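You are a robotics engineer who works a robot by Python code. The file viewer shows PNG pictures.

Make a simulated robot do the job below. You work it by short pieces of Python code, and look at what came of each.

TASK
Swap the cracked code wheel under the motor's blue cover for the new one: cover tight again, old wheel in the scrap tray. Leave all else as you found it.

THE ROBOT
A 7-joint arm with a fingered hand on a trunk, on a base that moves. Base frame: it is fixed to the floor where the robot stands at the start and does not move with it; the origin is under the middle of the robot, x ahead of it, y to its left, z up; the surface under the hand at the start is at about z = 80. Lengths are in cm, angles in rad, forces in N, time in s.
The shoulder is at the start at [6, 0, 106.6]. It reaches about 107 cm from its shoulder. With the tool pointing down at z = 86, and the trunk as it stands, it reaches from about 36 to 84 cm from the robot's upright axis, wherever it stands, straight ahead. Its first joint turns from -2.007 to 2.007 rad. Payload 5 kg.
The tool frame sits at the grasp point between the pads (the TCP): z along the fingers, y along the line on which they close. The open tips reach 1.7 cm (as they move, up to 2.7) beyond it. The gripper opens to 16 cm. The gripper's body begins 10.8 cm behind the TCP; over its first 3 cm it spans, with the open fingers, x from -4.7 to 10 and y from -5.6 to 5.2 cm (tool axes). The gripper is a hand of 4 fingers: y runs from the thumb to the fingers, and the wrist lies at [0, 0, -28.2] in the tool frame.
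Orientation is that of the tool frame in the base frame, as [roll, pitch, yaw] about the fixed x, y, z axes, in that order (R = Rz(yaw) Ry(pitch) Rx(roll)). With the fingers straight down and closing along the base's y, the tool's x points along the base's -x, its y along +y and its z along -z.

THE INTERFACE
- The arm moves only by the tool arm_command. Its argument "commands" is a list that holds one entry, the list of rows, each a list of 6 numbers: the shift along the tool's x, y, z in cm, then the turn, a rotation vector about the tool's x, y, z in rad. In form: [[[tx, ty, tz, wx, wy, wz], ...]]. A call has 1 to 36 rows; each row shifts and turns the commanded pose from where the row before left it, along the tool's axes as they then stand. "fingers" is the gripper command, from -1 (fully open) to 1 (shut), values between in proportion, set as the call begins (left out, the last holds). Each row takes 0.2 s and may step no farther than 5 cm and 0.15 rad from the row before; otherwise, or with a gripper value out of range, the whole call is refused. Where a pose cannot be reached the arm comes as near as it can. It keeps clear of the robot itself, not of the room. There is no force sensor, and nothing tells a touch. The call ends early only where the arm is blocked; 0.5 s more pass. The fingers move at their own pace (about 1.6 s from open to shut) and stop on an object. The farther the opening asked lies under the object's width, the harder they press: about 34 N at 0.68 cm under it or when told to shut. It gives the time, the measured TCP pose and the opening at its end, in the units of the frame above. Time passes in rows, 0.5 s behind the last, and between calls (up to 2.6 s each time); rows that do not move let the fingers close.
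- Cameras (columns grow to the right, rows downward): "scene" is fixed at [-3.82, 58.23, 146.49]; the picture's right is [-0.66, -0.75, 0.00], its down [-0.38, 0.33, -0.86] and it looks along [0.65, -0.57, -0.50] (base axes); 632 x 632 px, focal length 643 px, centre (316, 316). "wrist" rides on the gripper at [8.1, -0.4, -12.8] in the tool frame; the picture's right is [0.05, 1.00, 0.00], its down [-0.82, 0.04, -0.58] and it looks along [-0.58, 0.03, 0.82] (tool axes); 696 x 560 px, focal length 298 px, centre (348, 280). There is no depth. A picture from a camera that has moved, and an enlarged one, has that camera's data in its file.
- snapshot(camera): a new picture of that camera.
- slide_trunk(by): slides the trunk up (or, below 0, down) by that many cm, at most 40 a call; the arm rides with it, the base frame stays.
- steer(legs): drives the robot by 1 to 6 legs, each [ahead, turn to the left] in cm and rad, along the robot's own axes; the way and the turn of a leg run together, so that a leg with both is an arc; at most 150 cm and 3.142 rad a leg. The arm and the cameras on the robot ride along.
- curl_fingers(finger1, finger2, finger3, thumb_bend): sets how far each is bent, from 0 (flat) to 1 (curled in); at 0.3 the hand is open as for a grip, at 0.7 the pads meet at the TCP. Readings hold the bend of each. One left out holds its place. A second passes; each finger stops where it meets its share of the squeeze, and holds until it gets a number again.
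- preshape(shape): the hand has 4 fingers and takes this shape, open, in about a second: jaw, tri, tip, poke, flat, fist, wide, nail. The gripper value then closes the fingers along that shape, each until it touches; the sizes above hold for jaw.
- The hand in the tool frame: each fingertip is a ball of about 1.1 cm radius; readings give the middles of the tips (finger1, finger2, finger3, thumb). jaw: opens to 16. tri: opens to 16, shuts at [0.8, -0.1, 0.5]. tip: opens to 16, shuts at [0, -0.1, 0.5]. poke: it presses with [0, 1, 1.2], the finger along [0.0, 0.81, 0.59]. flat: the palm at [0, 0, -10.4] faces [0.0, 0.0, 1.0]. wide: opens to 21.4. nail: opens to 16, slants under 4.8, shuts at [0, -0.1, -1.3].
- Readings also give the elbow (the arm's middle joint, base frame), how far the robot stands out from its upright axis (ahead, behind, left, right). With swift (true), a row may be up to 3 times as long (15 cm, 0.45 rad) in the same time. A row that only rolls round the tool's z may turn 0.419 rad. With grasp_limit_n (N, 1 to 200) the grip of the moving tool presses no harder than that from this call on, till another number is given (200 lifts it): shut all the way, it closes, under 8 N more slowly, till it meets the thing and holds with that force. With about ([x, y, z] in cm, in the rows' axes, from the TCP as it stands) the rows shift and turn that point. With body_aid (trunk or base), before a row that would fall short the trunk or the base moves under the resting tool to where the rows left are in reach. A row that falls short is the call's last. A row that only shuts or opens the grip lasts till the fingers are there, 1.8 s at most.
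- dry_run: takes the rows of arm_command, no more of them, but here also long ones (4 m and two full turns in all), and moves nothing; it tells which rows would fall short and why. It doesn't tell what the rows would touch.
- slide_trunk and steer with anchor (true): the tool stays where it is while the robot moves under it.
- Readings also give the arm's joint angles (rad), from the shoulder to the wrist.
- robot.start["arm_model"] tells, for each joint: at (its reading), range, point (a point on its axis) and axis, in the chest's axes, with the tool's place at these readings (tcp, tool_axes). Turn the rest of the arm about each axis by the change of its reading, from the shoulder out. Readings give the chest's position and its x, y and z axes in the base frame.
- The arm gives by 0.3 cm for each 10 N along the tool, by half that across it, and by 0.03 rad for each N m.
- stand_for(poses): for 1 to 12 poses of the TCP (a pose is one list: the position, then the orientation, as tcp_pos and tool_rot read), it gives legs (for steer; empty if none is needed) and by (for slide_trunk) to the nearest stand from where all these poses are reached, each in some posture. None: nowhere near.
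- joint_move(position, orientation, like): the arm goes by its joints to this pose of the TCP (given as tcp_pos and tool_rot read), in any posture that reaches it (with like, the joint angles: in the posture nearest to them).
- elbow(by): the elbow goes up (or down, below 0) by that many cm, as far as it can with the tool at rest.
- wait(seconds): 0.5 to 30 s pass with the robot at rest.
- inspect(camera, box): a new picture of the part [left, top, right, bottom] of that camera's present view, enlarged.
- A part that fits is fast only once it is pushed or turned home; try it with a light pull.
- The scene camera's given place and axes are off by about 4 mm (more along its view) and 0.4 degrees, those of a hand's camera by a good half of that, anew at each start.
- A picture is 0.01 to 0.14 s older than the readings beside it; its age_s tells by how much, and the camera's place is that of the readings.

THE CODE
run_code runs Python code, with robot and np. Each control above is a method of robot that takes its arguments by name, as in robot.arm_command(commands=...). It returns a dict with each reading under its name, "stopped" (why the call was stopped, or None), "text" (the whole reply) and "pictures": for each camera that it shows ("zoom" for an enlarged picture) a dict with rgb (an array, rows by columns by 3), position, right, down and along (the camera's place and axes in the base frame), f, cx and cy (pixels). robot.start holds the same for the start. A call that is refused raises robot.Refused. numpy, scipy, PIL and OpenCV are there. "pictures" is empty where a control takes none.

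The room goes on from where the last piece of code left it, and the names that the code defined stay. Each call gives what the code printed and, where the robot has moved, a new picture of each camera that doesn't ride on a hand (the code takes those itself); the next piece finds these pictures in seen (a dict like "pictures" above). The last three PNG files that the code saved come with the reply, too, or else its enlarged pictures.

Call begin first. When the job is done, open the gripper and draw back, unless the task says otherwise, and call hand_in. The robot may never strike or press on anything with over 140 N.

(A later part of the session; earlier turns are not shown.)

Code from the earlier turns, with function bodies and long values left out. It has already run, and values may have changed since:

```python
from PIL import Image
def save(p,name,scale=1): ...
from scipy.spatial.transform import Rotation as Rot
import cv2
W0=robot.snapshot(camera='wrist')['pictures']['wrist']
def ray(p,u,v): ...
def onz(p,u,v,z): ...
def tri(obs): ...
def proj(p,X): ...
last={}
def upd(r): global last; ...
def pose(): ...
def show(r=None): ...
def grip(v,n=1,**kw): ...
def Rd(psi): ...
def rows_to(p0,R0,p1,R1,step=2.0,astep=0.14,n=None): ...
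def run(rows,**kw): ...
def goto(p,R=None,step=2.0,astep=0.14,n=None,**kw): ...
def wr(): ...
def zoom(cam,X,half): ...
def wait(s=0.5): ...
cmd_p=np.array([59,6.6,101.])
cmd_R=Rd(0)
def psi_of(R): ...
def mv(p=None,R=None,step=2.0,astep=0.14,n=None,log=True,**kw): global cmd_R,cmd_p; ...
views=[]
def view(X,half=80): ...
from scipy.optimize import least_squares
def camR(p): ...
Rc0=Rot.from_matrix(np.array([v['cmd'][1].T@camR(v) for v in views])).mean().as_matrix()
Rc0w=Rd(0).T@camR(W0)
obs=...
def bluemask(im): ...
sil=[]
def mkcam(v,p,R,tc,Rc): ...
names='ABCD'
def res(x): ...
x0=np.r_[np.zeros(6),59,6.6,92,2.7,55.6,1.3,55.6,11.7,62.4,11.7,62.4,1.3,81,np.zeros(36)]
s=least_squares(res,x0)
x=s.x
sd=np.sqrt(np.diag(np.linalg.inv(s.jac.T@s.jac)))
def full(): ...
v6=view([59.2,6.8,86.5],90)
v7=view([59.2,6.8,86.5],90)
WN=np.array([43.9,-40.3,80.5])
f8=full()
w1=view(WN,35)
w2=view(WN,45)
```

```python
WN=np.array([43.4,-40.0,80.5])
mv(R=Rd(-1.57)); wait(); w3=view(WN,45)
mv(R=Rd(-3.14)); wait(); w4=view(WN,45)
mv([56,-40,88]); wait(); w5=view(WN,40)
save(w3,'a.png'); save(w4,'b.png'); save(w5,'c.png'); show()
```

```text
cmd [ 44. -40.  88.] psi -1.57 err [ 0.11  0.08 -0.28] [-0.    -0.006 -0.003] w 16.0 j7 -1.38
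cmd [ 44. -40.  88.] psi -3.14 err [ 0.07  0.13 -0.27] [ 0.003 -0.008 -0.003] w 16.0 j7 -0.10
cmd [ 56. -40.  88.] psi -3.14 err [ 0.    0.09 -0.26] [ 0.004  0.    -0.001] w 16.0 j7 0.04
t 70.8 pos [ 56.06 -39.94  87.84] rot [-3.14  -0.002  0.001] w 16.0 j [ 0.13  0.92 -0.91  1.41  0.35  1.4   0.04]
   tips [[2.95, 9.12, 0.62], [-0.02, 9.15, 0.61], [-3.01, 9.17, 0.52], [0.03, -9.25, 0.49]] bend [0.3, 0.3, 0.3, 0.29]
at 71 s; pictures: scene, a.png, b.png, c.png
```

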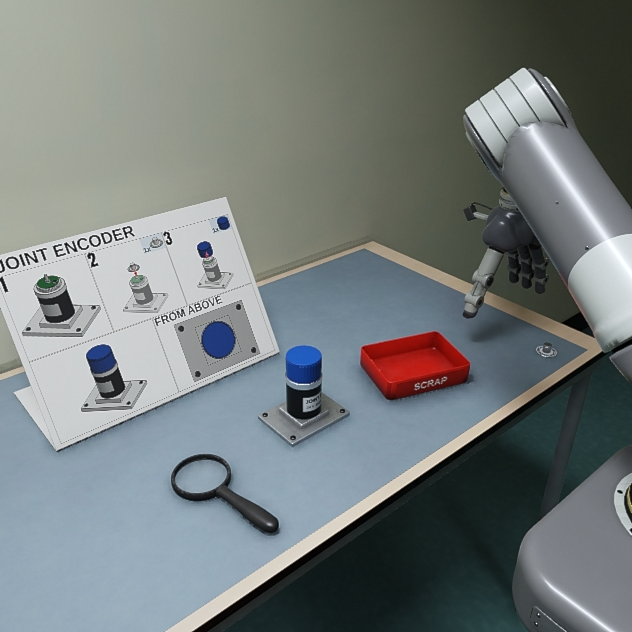

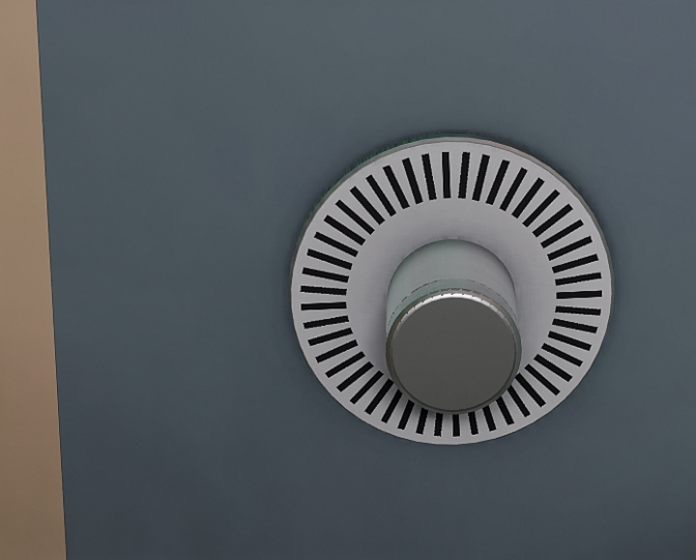

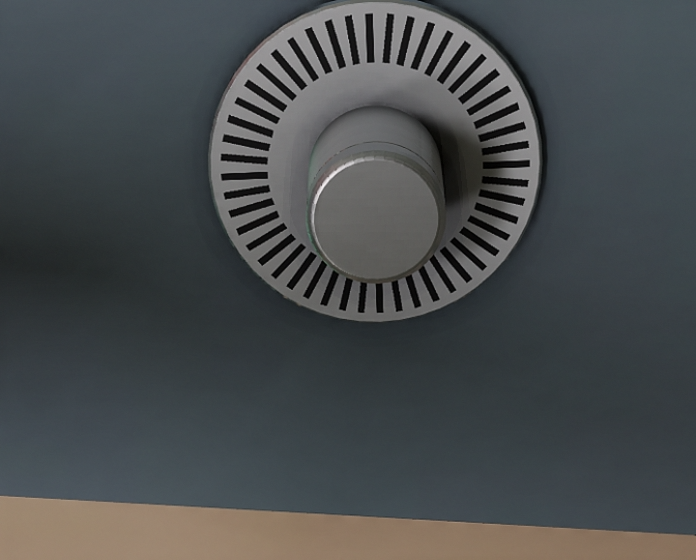

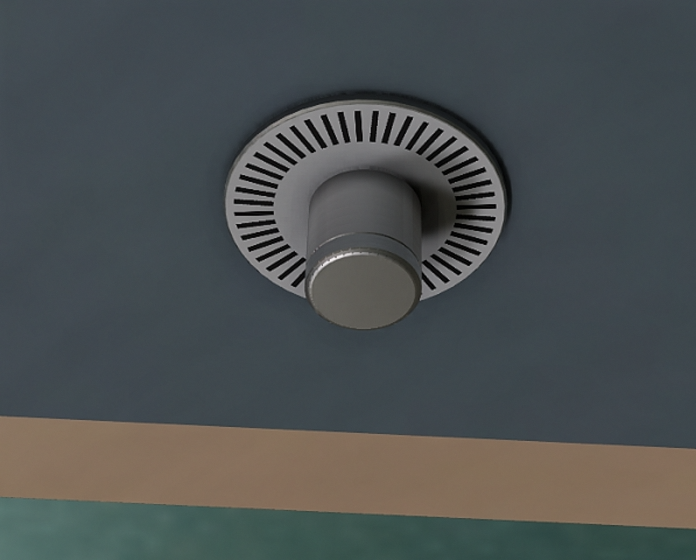

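```python
def slots(p,dbg=None,ratio=0.55):
    g=cv2.cvtColor(p['rgb'],cv2.COLOR_RGB2GRAY).astype(np.float32)
    k=cv2.getStructuringElement(cv2.MORPH_ELLIPSE,(15,15))
    cl=cv2.morphologyEx(g,cv2.MORPH_CLOSE,k)
    m=((g<ratio*cl)&(cl>55)).astype(np.uint8)
    n,lab,st,ce=cv2.connectedComponentsWithStats(m)
    out=[]
    for i in range(1,n):
        if st[i,4]<40: continue
        ys,xs=np.nonzero(lab==i); P=np.c_[xs,ys]+0.5
        c=P.mean(0); w,vv=np.linalg.eigh(np.cov(P.T))
        out.append((c[0],c[1],np.sqrt(12*w[1]),np.sqrt(12*w[0]),vv[0,1],vv[1,1]))
    return np.array(out)
def slotpts(p,z,L=(0.36,0.62)):
    S=slots(p); keep=[]
    for u,v,l,w,a,b in S:
        e1=onz(p,u+a*l/2,v+b*l/2,z);e2=onz(p,u-a*l/2,v-b*l/2,z)
        keep.append((u,v,np.linalg.norm(e1-e2),w/l))
    keep=np.array(keep); ok=(keep[:,3]<0.35)&(keep[:,2]>L[0])&(keep[:,2]<L[1]); med=np.median(keep[ok,2])
    ok&=abs(keep[:,2]-med)<0.025
    return keep[ok,:2],med
WV=[w1,w2,w3,w4,w5]; SP=[]
for w in WV:
    sp,med=slotpts(w,80.3); SP.append(sp)
    P=np.array([onz(w,u,v,80.3) for u,v in sp])
    s=least_squares(lambda x:np.hypot(P[:,0]-x[0],P[:,1]-x[1])-x[2],[*P.mean(0)[:2],1.4],loss='soft_l1',f_scale=0.01)
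    print(len(sp),med,s.x,np.std(s.fun))
hub=[(350.5,380),(343.5,392),(453.5,352.5),(376,219.5),(362.5,289)]
print(tri([(w,*h) for w,h in zip(WV,hub)]))
```

```text
46 0.5262624199067294 [ 44.841 -40.212   1.482] 0.002324667689818154
39 0.525675557408452 [ 44.737 -40.32    1.481] 0.00312400878333695
39 0.5242458668362927 [ 44.623 -40.24    1.477] 0.0022952722359161556
39 0.5232440040753964 [ 44.613 -40.248   1.478] 0.0030470023916675353
36 0.5276312221841628 [ 44.557 -40.196   1.489] 0.015268882933286676
(array([ 44.684, -40.227,  81.872]), [0.117, 0.103, 0.089, 0.024, 0.056])
at 71 s; pictures: none, as the robot has not moved
```

```python
m=bluemask(v6['rgb']).astype(np.uint8); m[480:]=0
cs,_=cv2.findContours(m,cv2.RETR_EXTERNAL,cv2.CHAIN_APPROX_NONE); c=max(cs,key=cv2.contourArea)[:,0,:].astype(float)
c=c[c[:,1]>c[:,1].max()-55]; sil6=c[::8]+0.5
AV=views+[v6,v7]+WV
AO=obs+[{'A':(213,107),'B':(487,120),'C':(464.5,267),'D':(219,256)},{'A':(180,112),'D':(140,285)}]+[{} for w in WV]
AS=sil+[sil6,None]+[None]*5
AW=[None]*8+SP; AH=[None]*8+hub
tc0=np.array([8.1,-0.4,-12.8])
def vpose(v):
    R=camR(v)@Rc0.T; R=Rot.from_matrix(R).as_matrix(); p=v['position']-R@tc0
    p2,R2=v['tcp']
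    return (p+p2)/2, Rot.from_matrix([R,R2]).mean().as_matrix()
VP=[vpose(v) for v in AV]
NP=24
def res(x):
    tc=tc0+x[0:3]; Rc=Rc0@Rot.from_rotvec(x[3:6]).as_matrix()
    cx,cy,cz,cr=x[6:10]; P={n:np.array([x[10+2*i],x[11+2*i],x[18]]) for i,n in enumerate(names)}
    wx,wy,wz,wrr,hz=x[19:24]
    out=[x[0:3]/0.2,x[3:6]/0.004]
    for i,v in enumerate(AV):
        e=x[NP+6*i:NP+6+6*i]; out+= [e[:3]/0.06,e[3:]/0.002]
        cam=mkcam(v,VP[i][0]+e[:3],Rot.from_rotvec(e[3:]).as_matrix()@VP[i][1],tc,Rc)
        for n,uv in AO[i].items(): out.append((proj(cam,P[n])-np.array(uv)-0.5)/1.0)
        if AS[i] is not None:
            pts=np.array([onz(cam,u,w,cz) for u,w in AS[i]])
            out.append((np.hypot(pts[:,0]-cx,pts[:,1]-cy)-cr)/0.05)
        if AW[i] is not None:
            pts=np.array([onz(cam,u,w,wz) for u,w in AW[i]])
            out.append(np.clip((np.hypot(pts[:,0]-wx,pts[:,1]-wy)-wrr)/0.01,-3,3))
            out.append((proj(cam,[wx,wy,hz])-np.array(AH[i]))/2)
    return np.concatenate(out)
def res0(x):
    return res(x)
x0=np.r_[x[:19],44.68,-40.23,80.3,1.48,81.9,np.zeros(6*len(AV))]
# warm start of the wheel views
import functools
_clip=np.clip
np.clip=lambda a,lo,hi:a
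s=least_squares(res,x0,loss='soft_l1'); np.clip=_clip
s=least_squares(res,s.x); X=s.x
print('cam',X[:6]);print('cap',X[6:10]);print('screws',X[10:19]);print('wheel',X[19:24],s.cost); print(X[NP:].reshape(-1,6))
sd=np.sqrt(np.diag(np.linalg.inv(s.jac.T@s.jac))); print(sd[:NP])
TC=tc0+X[0:3]; RC=Rc0@Rot.from_rotvec(X[3:6]).as_matrix()
```

```text
cam [ 0.041  0.095  0.001  0.004 -0.002 -0.005]
cap [59.282  6.86  91.992  2.738]
screws [55.672  1.773 55.703 11.992 62.918 11.95  62.868  1.722 80.949]
wheel [ 44.665 -40.243  80.148   1.488  81.597] 24.211844703252194
[[-0.026  0.002  0.022  0.     0.001  0.   ]
 [-0.011 -0.037 -0.012 -0.001 -0.    -0.   ]
 [-0.023 -0.003 -0.001  0.001  0.    -0.   ]
 [ 0.014  0.011 -0.002 -0.001 -0.     0.   ]
 [ 0.025 -0.04  -0.011  0.001 -0.     0.001]
 [ 0.003  0.014  0.009  0.001 -0.001 -0.   ]
 [ 0.018  0.052 -0.004  0.    -0.     0.001]
 [-0.001  0.002 -0.002  0.     0.    -0.   ]
 [-0.006 -0.017  0.006 -0.    -0.    -0.   ]
 [ 0.002  0.018 -0.011 -0.     0.     0.   ]
 [ 0.011 -0.019  0.041 -0.    -0.    -0.   ]
 [-0.01   0.006  0.021 -0.     0.     0.   ]
 [ 0.004  0.012 -0.057  0.    -0.001 -0.   ]]
[0.051 0.039 0.2   0.002 0.002 0.002 0.026 0.025 0.216 0.013 0.031 0.032
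 0.037 0.04  0.042 0.043 0.041 0.039 0.236 0.03  0.03  0.218 0.005 0.217]
at 71 s; pictures: none, as the robot has not moved
```

```python
def cam_of(v,pose_=None):
    p,R=vpose(v) if pose_ is None else pose_
    return mkcam(v,p,R,TC,RC)|{'rgb':v['rgb']}
CAP=np.array([59.28,6.86,92.0])
mv([56,-40,101]); mv([59.28,6.86,101],step=3); mv(R=Rd(-4.5)); wait(); show(); print(pose()[0]-cmd_p)
print(last['text'])
v8=view([59.28,6.86,88]); 
def draw(v,circles,name,cam=None,pts=()):
    cam=cam or cam_of(v); im=np.ascontiguousarray(v['rgb'].copy())
    for c,r in circles:
        for a in np.linspace(0,2*np.pi,72,endpoint=False):
            u,w=proj(cam,np.array(c)+r*np.array([np.cos(a),np.sin(a),0])); cv2.circle(im,(int(u),int(w)),1,(255,255,0),-1)
    for q in pts:
        u,w=proj(cam,q); cv2.drawMarker(im,(int(u),int(w)),(255,0,0),cv2.MARKER_CROSS,12,1)
    Image.fromarray(im).save(name)
draw(v8,[(CAP,2.74),(CAP-[0,0,3.3],2.74)],'a.png')
draw(v6,[(CAP,2.74),(CAP-[0,0,3.3],2.74)],'b.png')
```

```text
cmd [ 56. -40. 101.] psi -3.14 err [ 0.    0.2  -0.23] [ 0.002 -0.002  0.001] w 16.0 j7 0.02
cmd [ 59.28   6.86 101.  ] psi -3.14 err [0.19 0.14 0.01] [ 0.001 -0.002 -0.002] w 16.0 j7 0.83
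cmd [ 59.28   6.86 101.  ] psi 1.78 err [ 0.11  0.05 -0.04] [ 0.002 -0.001 -0.008] w 16.0 j7 1.85
t 79.2 pos [ 59.41   6.9  100.94] rot [-3.14   0.001 -1.362] w 16.0 j [-1.07  0.89 -1.52  1.67  0.35  1.77  1.84]
   tips [[2.95, 9.12, 0.62], [-0.02, 8.98, 0.58], [-3.01, 9.17, 0.52], [0.03, -9.25, 0.49]] bend [0.3, 0.3, 0.3, 0.29]
[ 0.13  0.04 -0.06]
t: 79.2
tcp_pos: [59.41, 6.9, 100.94]
tool_rot: [-3.14, 0.001, -1.362]
gripper_width: 16.0
shape: jaw
bend: [0.3, 0.3, 0.3, 0.29]
fingertips: [[2.95, 9.12, 0.62], [-0.02, 8.98, 0.58], [-3.01, 9.17, 0.52], [0.03, -9.25, 0.49]]
joint angles: [-1.068, 0.892, -1.515, 1.667, 0.353, 1.768, 1.845]
elbow: [23.91, 24.32, 130.94]
trunk travel left (down, up): [-67.5, 31.5]
robot x, y, heading: [0.01, 0.31, -0.0]
stands out: [70.3, 30.2, 34.5, 34.5]
chest position: [-0.05, 0.02, 106.55]
chest axes: [[1.0, 0.0, -0.0001], [0.0, 1.0, -0.0002], [0.0001, 0.0002, 1.0]]
at 79 s; pictures: scene, a.png, b.png
```

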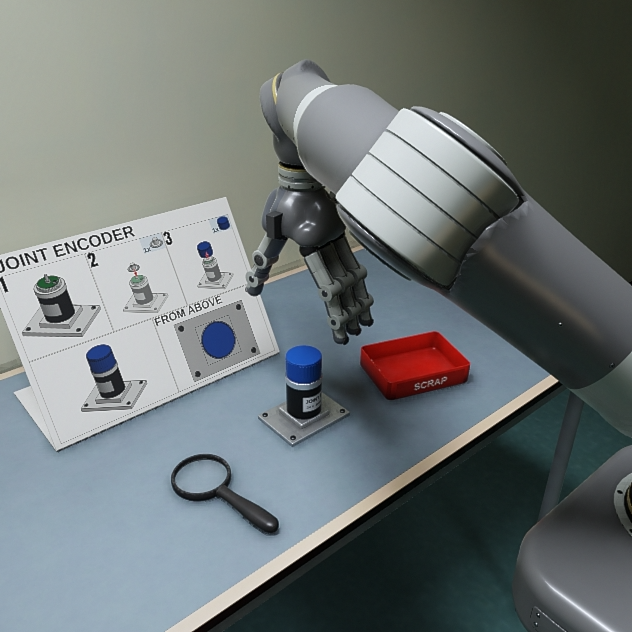

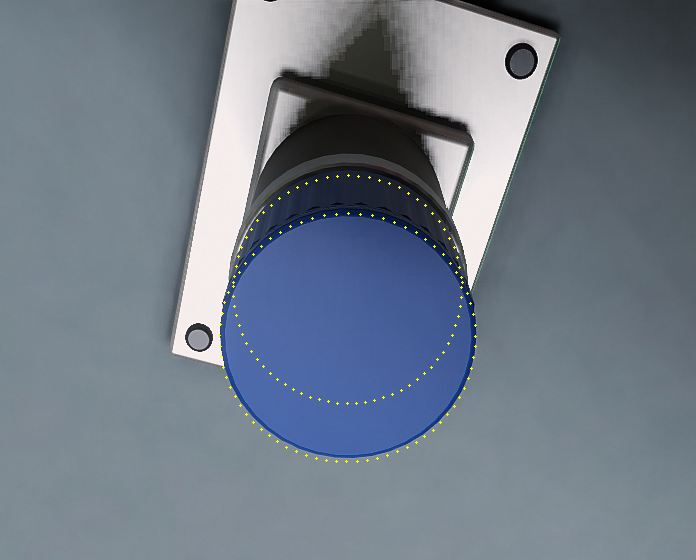

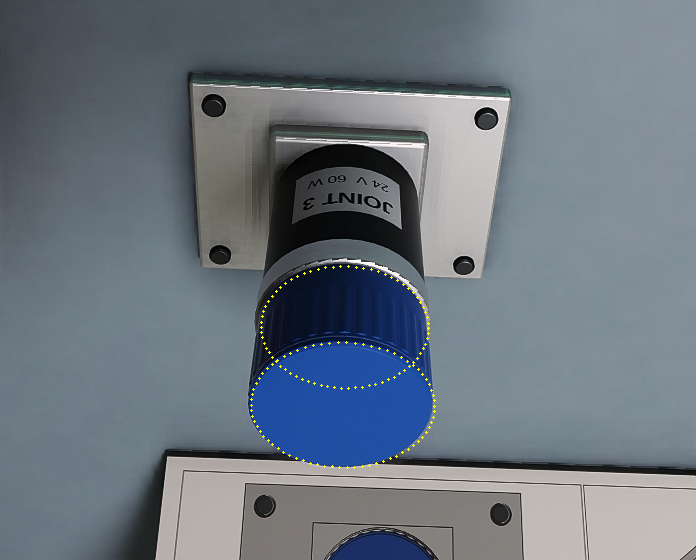

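```python
OFF=np.array([0.06,0.07,-0.05])
grip(-0.15)
AX=CAP[:2]-OFF[:2]
mv([*AX,95]); mv([*AX,91.1],step=1); wait(); show()
save(wr(),'a.png'); save(zoom('scene',[59.28,6.86,90],70),'b.png')
```

```text
cmd [59.22  6.79 95.  ] psi 1.78 err [ 0.1   0.14 -0.25] [ 0.001 -0.001 -0.004] w 9.23 j7 1.84
cmd [59.22  6.79 91.1 ] psi 1.78 err [ 0.3   0.21 -0.13] [ 0.001 -0.001 -0.004] w 9.23 j7 1.83
t 84.1 pos [59.51  7.   91.01] rot [-3.14   0.001 -1.362] w 9.23 j [-1.05  1.02 -1.42  1.78  0.58  1.6   1.83]
   tips [[2.96, 5.61, 0.6], [0.06, 5.59, 0.72], [-2.95, 5.63, 0.59], [0.04, -5.97, 0.42]] bend [0.47, 0.47, 0.47, 0.47]
at 84 s; pictures: scene, a.png, b.png
```

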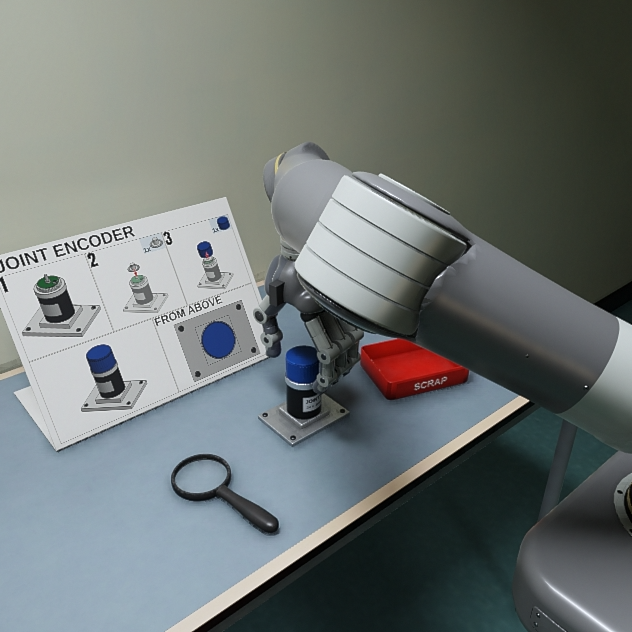

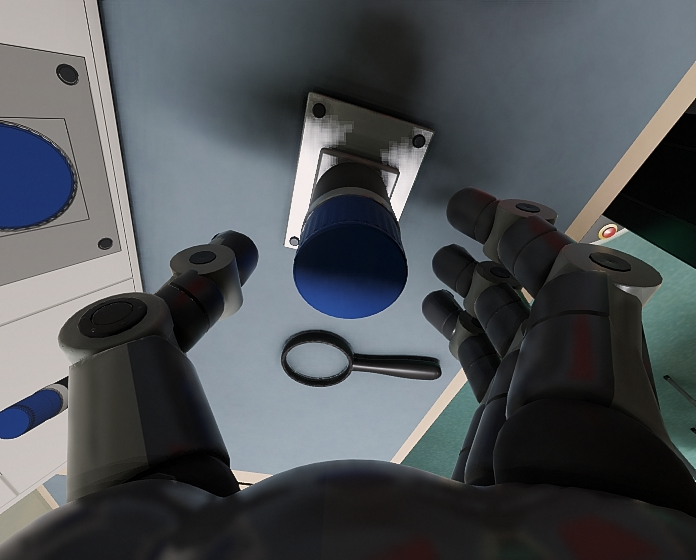

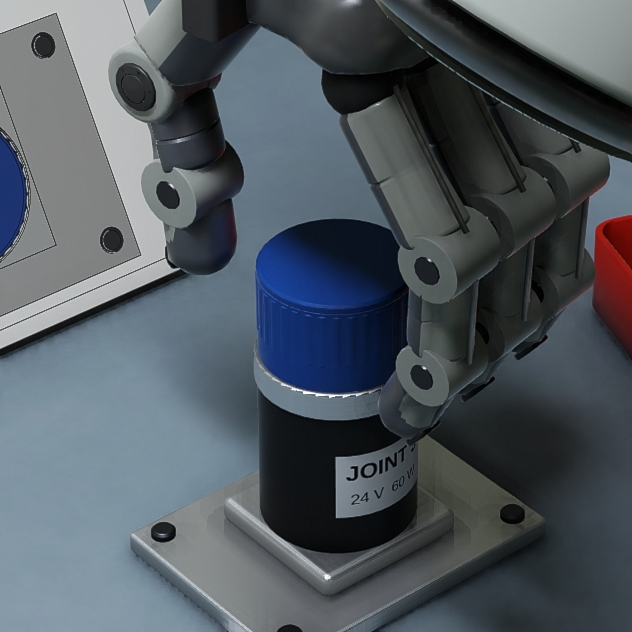

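```python
def toolcam(v): return mkcam(v,np.zeros(3),np.eye(3),TC,RC)
def cap_in_tool(v,frac=0.4,r=2.738):
    m=bluemask(v['rgb']).astype(np.uint8); m=cv2.morphologyEx(m,cv2.MORPH_CLOSE,np.ones((3,3),np.uint8))
    cs,_=cv2.findContours(m,cv2.RETR_EXTERNAL,cv2.CHAIN_APPROX_NONE); c=max(cs,key=cv2.contourArea)[:,0,:].astype(float)
    w=np.ptp(c[:,0]); c=c[c[:,1]>c[:,1].max()-frac*w][::3]+0.5
    cam=toolcam(v)
    def f(x):
        P=np.array([onz(cam,a,b,x[2]) for a,b in c]); return np.hypot(P[:,0]-x[0],P[:,1]-x[1])-r
    s=least_squares(f,[0,0,-1],loss='soft_l1',f_scale=0.02); return s.x,np.std(s.fun)
v=view(CAP,80); print(cap_in_tool(v)); print(cap_in_tool(v8)); print(v['position'],pose()[0]); save(v,'a.png')
for vv in views: print(cap_in_tool(vv)[0], vv['cmd'][1].T@(CAP-vv['cmd'][0]))
```

```text
(array([-0.038,  0.156, -0.879]), np.float64(0.8761165341277295))
(array([  5.406,  -0.173, -12.799]), np.float64(4.606770518353168e-11))
[ 61.61  -1.02 103.76] [59.51  7.   91.01]
[  5.406  -0.186 -12.799] [-0.28  0.26  9.  ]
[  5.406  -0.185 -12.799] [0.03  0.381 9.   ]
[  5.406  -0.186 -12.799] [0.317 0.214 9.   ]
[  5.406  -0.17  -12.799] [ 0.364 -0.115  9.   ]
[  5.405  -0.188 -12.799] [ 0.136 -0.357  9.   ]
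[  5.406  -0.183 -12.799] [-0.161 -0.346  9.   ]
at 84 s; pictures: a.png
```

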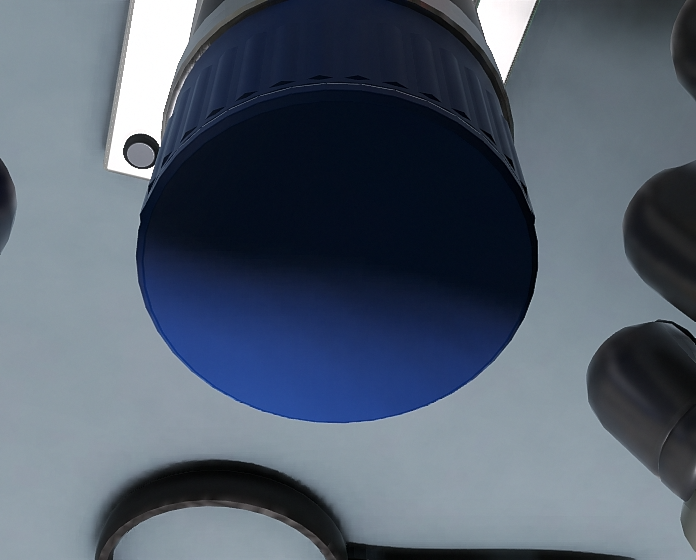

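```python
from scipy.ndimage import map_coordinates, gaussian_filter
def projN(p,Xs):
    d=np.array(Xs,float)-np.array(p['position']);z=d@np.array(p['along'])
    return np.c_[p['cx']+p['f']*(d@np.array(p['right']))/z,p['cy']+p['f']*(d@np.array(p['down']))/z]
def circ(c,r,ang): return np.array(c)+r*np.c_[np.cos(ang),np.sin(ang),0*ang]
def edges(rgb,cam,c,r,ang,rng=10):
    im=gaussian_filter(rgb.astype(float),(0.8,0.8,0))
    P=projN(cam,circ(c,r,ang)); Q=projN(cam,circ(c,r*1.01,ang)); T=projN(cam,circ(c,r,ang+0.01))-P
    N=np.c_[T[:,1],-T[:,0]]; N/=np.linalg.norm(N,axis=1)[:,None]; N*=np.sign(np.sum(N*(Q-P),1))[:,None]
    t=np.arange(-rng,rng+0.01,0.25); S=P[:,None,:]+N[:,None,:]*t[None,:,None]
    vals=np.stack([map_coordinates(im[...,k],[S[...,1]-0.5,S[...,0]-0.5],order=1,mode='nearest') for k in range(3)],-1)
    g=np.linalg.norm(vals[:,4:]-vals[:,:-4],axis=-1); j=g.argmax(1)
    return P+N*t[j+2][:,None],N,g.max(1)
def fitcirc(rgb,cam,c,r,ang,free='xyz',rngs=(14,6,3)):
    x=np.array([*c,r],float); idx=['xyzr'.index(ch) for ch in free]
    for rng in rngs:
        E,N,g=edges(rgb,cam,x[:3],x[3],ang,rng)
        def f(y):
            xx=x.copy(); xx[idx]=y
            return np.sum((projN(cam,circ(xx[:3],xx[3],ang))-E)*N,1)
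        s=least_squares(f,x[idx],loss='cauchy',f_scale=1.0); x[idx]=s.x
    return x,round(float(np.median(abs(s.fun))),2)
def cap_in_tool(v,c0=None):
    if c0 is None: c0=v['cmd'][1].T@(CAP-v['cmd'][0]-OFF)
    return fitcirc(v['rgb'],toolcam(v),c0,2.738,np.linspace(np.pi-1.7,np.pi+1.7,80))
print(cap_in_tool(v)); print(cap_in_tool(v8))
for vv in views: print(cap_in_tool(vv), vv['cmd'][1].T@(CAP-vv['cmd'][0]-OFF))
```

```text
(array([ 0.064,  0.169, -0.991,  2.738]), 0.24)
(array([0.149, 0.176, 8.924, 2.738]), 0.23)
(array([-0.257,  0.198,  8.892,  2.738]), 0.24) [-0.22  0.19  8.95]
(array([0.051, 0.254, 8.903, 2.738]), 0.24) [0.012 0.29  8.95 ]
(array([0.259, 0.168, 8.931, 2.738]), 0.24) [0.235 0.171 8.95 ]
(array([ 0.299, -0.107,  8.947,  2.738]), 0.17) [ 0.28  -0.078  8.95 ]
(array([ 0.142, -0.275,  8.96 ,  2.738]), 0.13) [ 0.113 -0.268  8.95 ]
(array([-0.073, -0.262,  8.915,  2.738]), 0.22) [-0.113 -0.268  8.95 ]
at 84 s; pictures: none, as the robot has not moved
```

```python
mv(cmd_p+cmd_R@np.array([0.06,0.19,0])); wait()
v=view(CAP,80); print(cap_in_tool(v,[0,0,-1]))
grip(1,grasp_limit_n=40); wait(); show()
v=view(CAP,80); print(cap_in_tool(v,[0,0,-1])); save(wr(),'a.png')
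psi=-4.5
psi+=0.4; mv(cmd_p+[0,0,0.02],Rd(psi),astep=0.08); wait(); show()
v=view(CAP,80); print(cap_in_tool(v,[0,0,-1])); save(wr(),'b.png'); save(zoom('scene',[59.28,6.86,88],70),'c.png')
```

```text
cmd [59.047  6.691 91.1  ] psi 1.78 err [ 0.22  0.19 -0.01] [ 0.002 -0.003 -0.004] w 9.23 j7 1.83
(array([ 0.028, -0.036, -0.992,  2.738]), 0.25)
t 87.9 pos [59.1   6.89 90.9 ] rot [-3.14   0.001 -1.362] w 4.03 j [-1.05  1.02 -1.43  1.79  0.58  1.59  1.83]
   tips [[2.98, 1.98, 0.69], [-0.05, 3.62, 0.75], [-3.01, 1.92, 0.69], [-0.03, -3.93, 0.4]] bend [0.65, 0.57, 0.65, 0.56]
(array([ 0.026, -0.093, -1.004,  2.738]), 0.24)
cmd [59.047  6.691 91.12 ] psi 2.18 err [ 0.16  0.21 -0.29] [-0.001  0.001 -0.007] w 3.89 j7 1.52
t 90.0 pos [59.21  6.9  90.83] rot [ 3.139 -0.001 -0.962] w 3.89 j [-1.03  0.93 -1.34  1.78  0.52  1.49  1.52]
   tips [[2.99, 1.66, 0.59], [0.03, 3.53, 0.58], [-2.97, 1.74, 0.61], [-0.02, -3.6, 0.27]] bend [0.67, 0.58, 0.67, 0.57]
(array([ 0.008, -0.014, -1.082,  2.738]), 0.27)
at 90 s; pictures: scene, a.png, b.png, c.png
```

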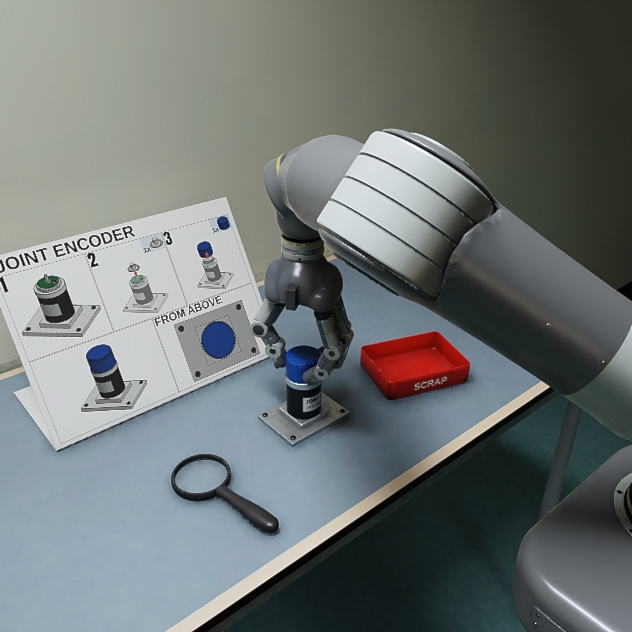

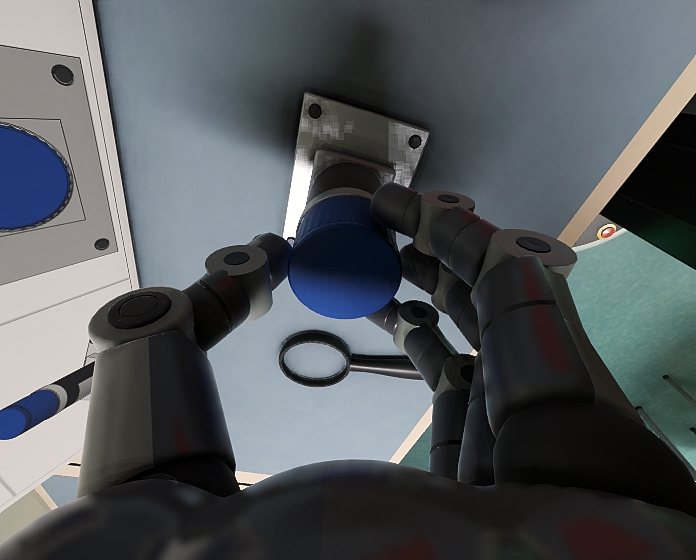

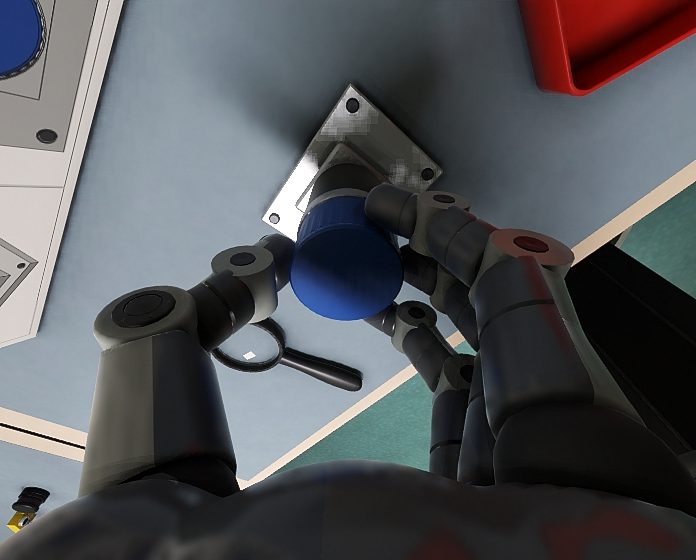

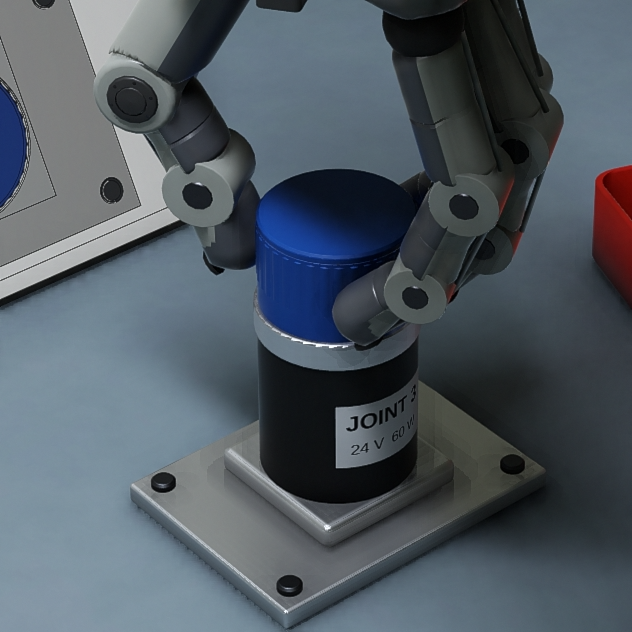

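```python
def scz(X=(59.28,6.86,90),half=52): return zoom('scene',X,half)
def ribs(v,c):
    cam=toolcam(v); ang=np.linspace(-0.9,0.35,250); g=v['rgb'].astype(float).sum(-1)
    out=[]
    for dz in np.linspace(0.3,2.6,60):
        P=projN(cam,circ([c[0],c[1],c[2]+dz],2.76,ang)); out.append(map_coordinates(g,[P[:,1]-0.5,P[:,0]-0.5],order=1))
    o=np.array(out); o=o-gaussian_filter(o,(0,15)); return np.clip(128+o*8,0,255).astype(np.uint8)
strips=[];S=[]
for d in [0,0.04,0.04,0.04,0.48]:
    if d: psi+=d; mv(cmd_p+[0,0,d*0.05],Rd(psi),astep=0.08); wait()
    v=view([59.28,6.86,90.5],90); c,_=cap_in_tool(v,[0,0,-1]); print(c,last['fingertips']); strips.append(ribs(v,c))
Image.fromarray(np.vstack(strips)).resize((750,600)).save('a.png'); save(v,'b.png'); save(scz(),'c.png')
```

```text
[-0.    -0.014 -1.074  2.738] [[2.99, 1.66, 0.59], [0.03, 3.53, 0.58], [-2.97, 1.74, 0.61], [-0.02, -3.6, 0.27]]
cmd [59.047  6.691 91.122] psi 2.22 err [ 0.15  0.21 -0.29] [-0.     0.    -0.009] w 3.89 j7 1.48
[ 0.004 -0.015 -1.077  2.738] [[2.99, 1.66, 0.59], [0.03, 3.53, 0.58], [-2.97, 1.74, 0.61], [-0.02, -3.6, 0.27]]
cmd [59.047  6.691 91.124] psi 2.26 err [ 0.16  0.21 -0.29] [ 0.     0.001 -0.008] w 3.89 j7 1.45
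[ 0.005 -0.013 -1.078  2.738] [[2.94, 1.72, 0.45], [0.03, 3.53, 0.58], [-2.97, 1.74, 0.61], [-0.02, -3.6, 0.27]]
cmd [59.047  6.691 91.126] psi 2.30 err [ 0.15  0.21 -0.3 ] [ 0.001  0.002 -0.003] w 3.89 j7 1.42
[-0.001 -0.015 -1.074  2.738] [[2.94, 1.72, 0.45], [0.03, 3.53, 0.58], [-2.97, 1.74, 0.61], [-0.02, -3.6, 0.27]]
cmd [59.047  6.691 91.15 ] psi 2.78 err [ 0.16  0.2  -0.29] [-0.     0.003 -0.001] w 3.81 j7 1.05
[ 0.018 -0.015 -1.059  2.738] [[2.96, 1.74, 0.64], [0.03, 3.53, 0.58], [-2.97, 1.74, 0.61], [-0.02, -3.6, 0.27]]
at 95 s; pictures: scene, a.png, b.png, c.png
```

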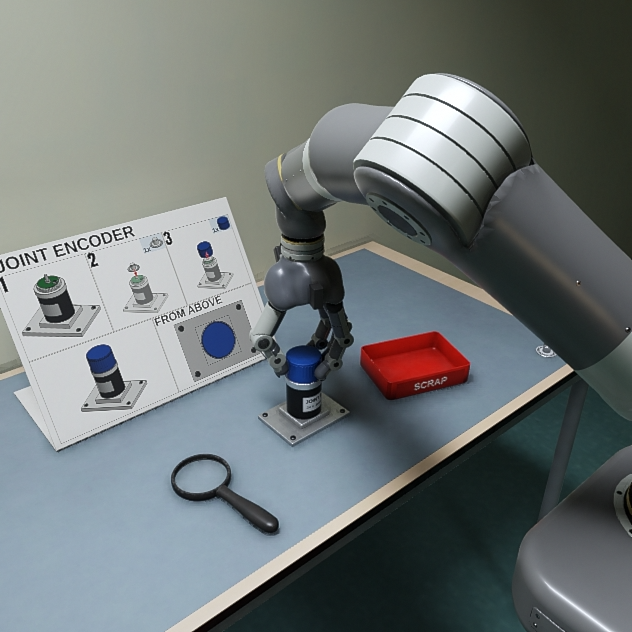

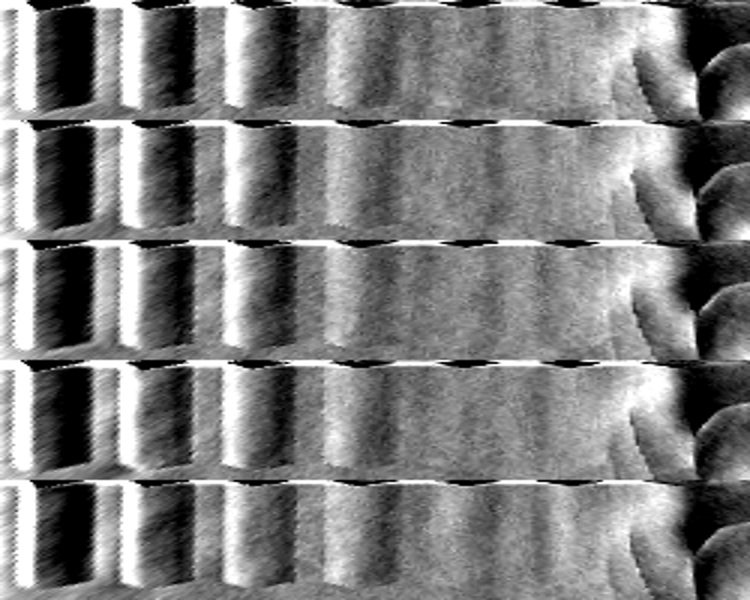

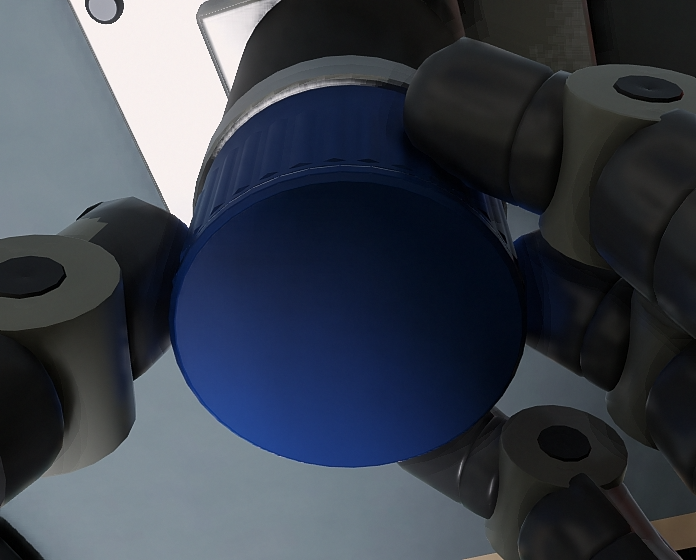

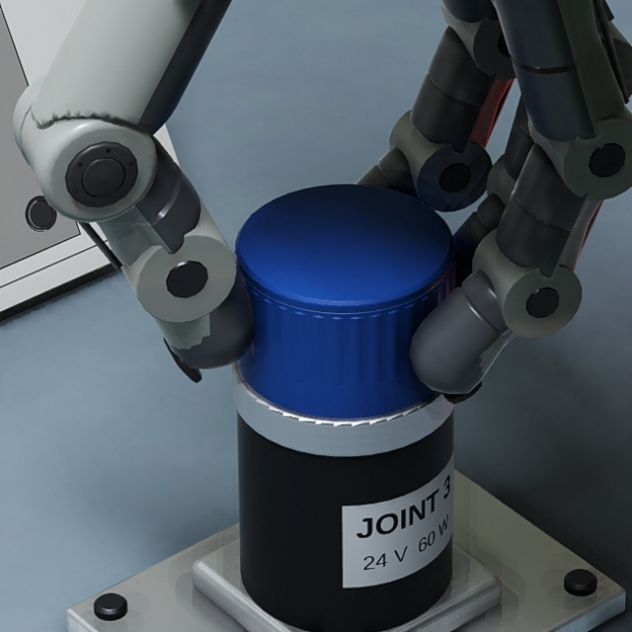

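```python
SZ0=None
def cap_scene(z=None,c0=(59.28,6.86,92.0)):
    z=z or scz()
    return fitcirc(z['rgb'],z,c0,2.738,np.linspace(-0.75-1.3,-0.75+1.3,70),free='yz',rngs=(12,6,3))
z=scz(); 
# scene camera has its own offset: start from the pixel of the top's centre
o,d=ray(z,345,245); c0=o+d*((np.array([59.28,6.86,92.05])-o)@d); print(c0)
cs=cap_scene(z,c0); print(cs); c0=cs[0][:3]
strips=[];ims=[]
for d in [0.8,0.8,0.8,0.8]:
    psi+=d; mv(cmd_p+[0,0,d*0.05],Rd(psi),astep=0.1); wait()
    v=view([59.28,6.86,90.5],90); c,_=cap_in_tool(v,[0,0,-1]); z=scz(); cs=cap_scene(z,c0); c0=cs[0][:3]
    print('  turned %.2f'%(psi+4.5),c,cs); strips.append(ribs(v,c)); ims.append(z['rgb'])
Image.fromarray(np.vstack(strips)).resize((750,480)).save('a.png')
Image.fromarray(np.vstack([np.hstack(ims[:2]),np.hstack(ims[2:])])).resize((1000,1000)).save('b.png')
```

```text
[58.845  6.242 92.139]
(array([58.845,  6.256, 92.186,  2.738]), 0.5)
cmd [59.047  6.691 91.19 ] psi -2.70 err [ 0.33  0.16 -0.2 ] [ 0.002 -0.008 -0.003] w 3.76 j7 0.42
  turned 1.80 [ 0.008  0.013 -1.057  2.738] (array([58.845,  6.347, 92.27 ,  2.738]), 0.72)
cmd [59.047  6.691 91.23 ] psi -1.90 err [ 0.33  0.16 -0.21] [ 0.001 -0.002 -0.008] w 3.74 j7 -0.23
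  turned 2.60 [ 0.013  0.025 -1.039  2.738] (array([58.845,  6.55 , 92.261,  2.738]), 1.32)
cmd [59.047  6.691 91.27 ] psi -1.10 err [ 0.23  0.1  -0.25] [ 0.004 -0.01  -0.006] w 3.72 j7 -0.90
  turned 3.40 [ 0.004  0.047 -1.02   2.738] (array([58.845,  6.285, 92.252,  2.738]), 0.51)
cmd [59.047  6.691 91.31 ] psi -0.30 err [ 0.26  0.08 -0.27] [ 0.009 -0.005 -0.006] w 3.7 j7 -1.61
  turned 4.20 [ 0.012  0.046 -1.022  2.738] (array([58.845,  6.291, 92.271,  2.738]), 0.35)
at 105 s; pictures: scene, a.png, b.png
```

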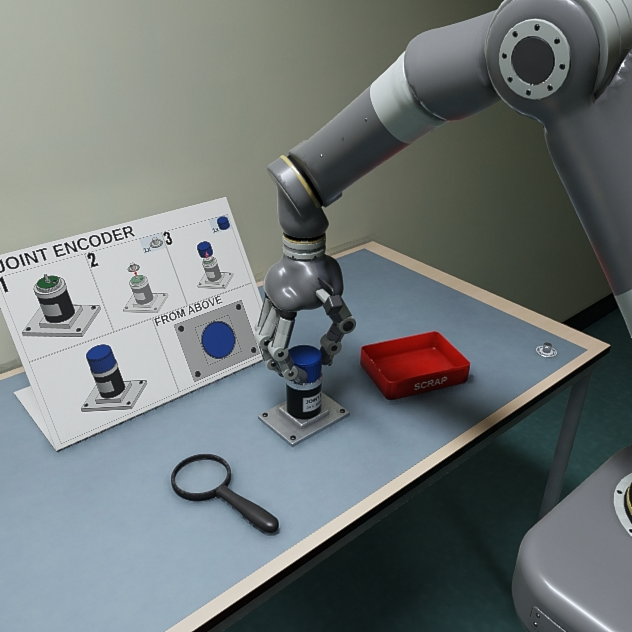

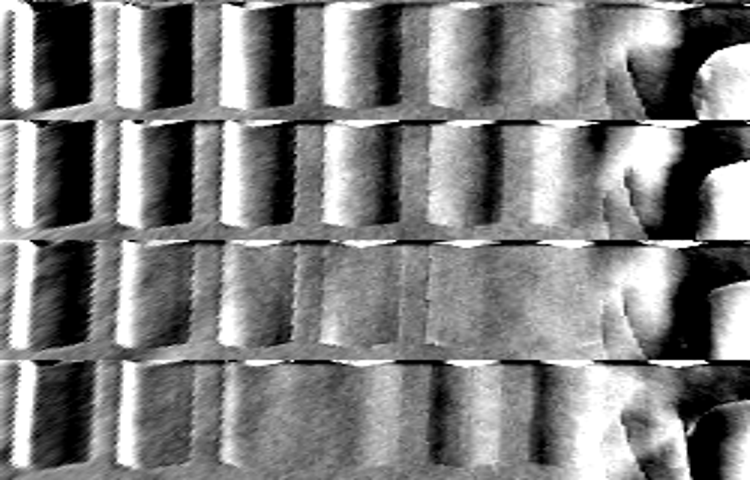

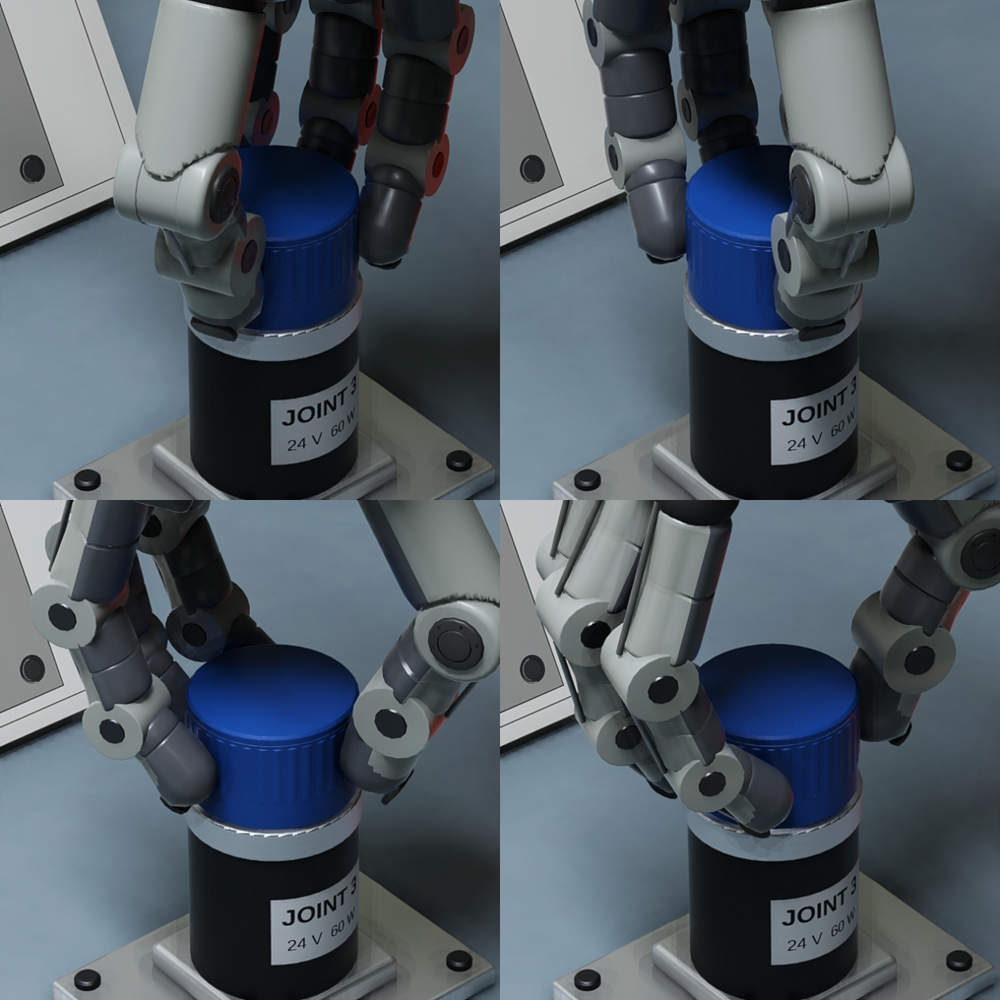

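```python
for d in [0.7,0.7]:
    psi+=d; mv(cmd_p+[0,0,d*0.035],Rd(psi),astep=0.1); wait()
    v=view([59.28,6.86,90.5],90); c,_=cap_in_tool(v,[0,0,-1]); z=scz(); cs=cap_scene(z,c0); c0=cs[0][:3]
    print('  turned %.2f'%(psi+4.5),c,cs)
save(z,'a.png')
mv(cmd_p+[0,0,0.3],n=3); wait()
v=view([59.28,6.86,90.5],90); c,_=cap_in_tool(v,[0,0,-1]); z=scz(); cs=cap_scene(z,c0); print(c,cs); save(z,'b.png'); show()
```

```text
cmd [59.047  6.691 91.335] psi 0.40 err [ 0.22  0.04 -0.26] [ 0.01   0.002 -0.004] w 3.7 j7 -2.25
  turned 4.90 [ 0.012  0.035 -1.018  2.738] (array([58.845,  6.281, 92.297,  2.738]), 1.08)
cmd [59.047  6.691 91.359] psi 1.10 err [ 0.23  0.07 -0.27] [ 0.004  0.004 -0.003] w 3.7 j7 -2.88
  turned 5.60 [ 0.014  0.025 -1.017  2.738] (array([58.845,  6.276, 92.276,  2.738]), 1.53)
cmd [59.047  6.691 91.659] psi 1.10 err [ 0.23  0.07 -0.55] [ 0.001  0.004 -0.   ] w 3.7 j7 -2.88
[ 0.009  0.02  -0.995  2.738] (array([58.845,  6.216, 92.066,  2.738]), 1.46)
t 110.6 pos [59.28  6.76 91.11] rot [ 3.138 -0.001 -2.042] w 3.73 j [-0.2   0.44 -0.1   1.78 -0.24  1.08 -2.88]
   tips [[2.96, 1.74, 0.64], [0.03, 3.53, 0.58], [-3.09, 1.69, 0.57], [-0.02, -3.6, 0.27]] bend [0.67, 0.58, 0.67, 0.58]
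at 111 s; pictures: scene, a.png, b.png
```

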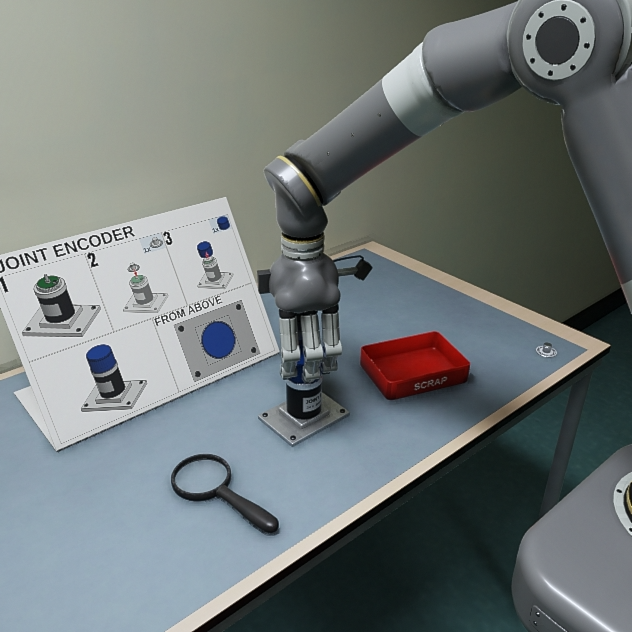

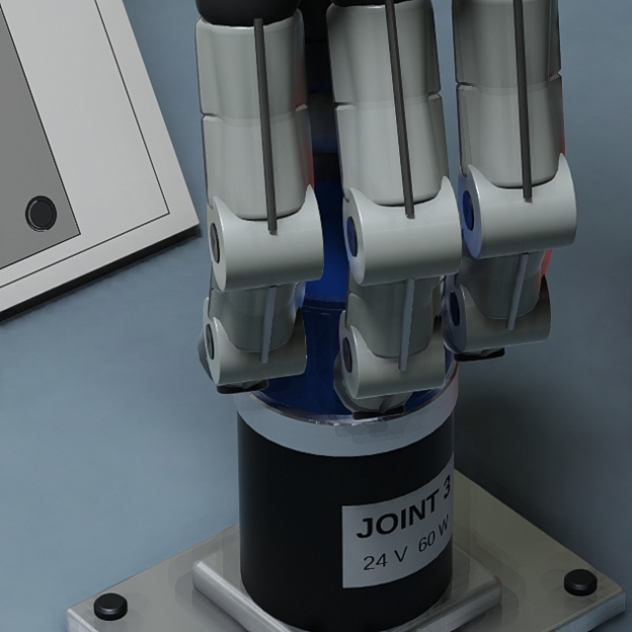

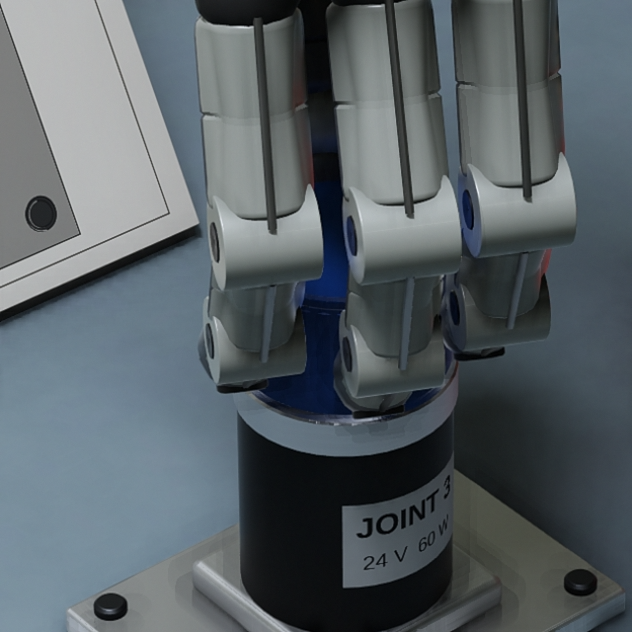

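```python
turned=5.6
mv(cmd_p-[0,0,0.4],n=3)
grip(-0.15); wait(); show()
def spin(to,dz=0,astep=0.2,log=True):
    global psi
    n=int(np.ceil(abs(to-psi)/2.0)); z0=cmd_p[2]; p0=psi
    for i in range(1,n+1):
        psi=p0+(to-p0)*i/n; mv([cmd_p[0],cmd_p[1],z0+dz*i/n],Rd(psi),astep=astep,log=log)
spin(-4.5,astep=0.25); wait()
v=view([59.28,6.86,90.5],90); c,_=cap_in_tool(v,[0,0,-1]); z=scz(); cs=cap_scene(z,[58.845,6.28,92.3]); print(c,cs); save(z,'a.png'); show()
```

```text
cmd [59.047  6.691 91.259] psi 1.10 err [ 0.23  0.07 -0.18] [ 0.003  0.003 -0.   ] w 3.71 j7 -2.88
t 113.3 pos [59.07  6.85 91.08] rot [-3.141  0.002 -2.046] w 9.27 j [-0.2   0.44 -0.1   1.79 -0.24  1.07 -2.87]
   tips [[2.9, 5.76, 0.68], [0.0, 5.7, 0.69], [-3.02, 5.56, 0.64], [-0.02, -5.88, 0.32]] bend [0.47, 0.47, 0.47, 0.47]
cmd [59.047  6.691 91.259] psi -0.77 err [ 0.07  0.15 -0.15] [-0.    -0.004 -0.007] w 9.27 j7 -1.19
cmd [59.047  6.691 91.259] psi -2.63 err [ 0.12  0.16 -0.2 ] [ 0.005 -0.    -0.008] w 9.27 j7 0.38
cmd [59.047  6.691 91.259] psi 1.78 err [ 0.1   0.15 -0.2 ] [ 0.005 -0.002 -0.009] w 9.27 j7 1.83
[ 0.023 -0.088 -0.965  2.738] (array([58.845,  6.273, 92.295,  2.738]), 0.46)
t 119.6 pos [59.14  6.92 91.17] rot [-3.139  0.004 -1.361] w 9.27 j [-1.05  1.01 -1.42  1.79  0.57  1.59  1.83]
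   tips [[2.9, 5.76, 0.68], [0.0, 5.7, 0.69], [-3.02, 5.56, 0.64], [-0.02, -5.88, 0.32]] bend [0.47, 0.47, 0.47, 0.47]
at 120 s; pictures: scene, a.png
```

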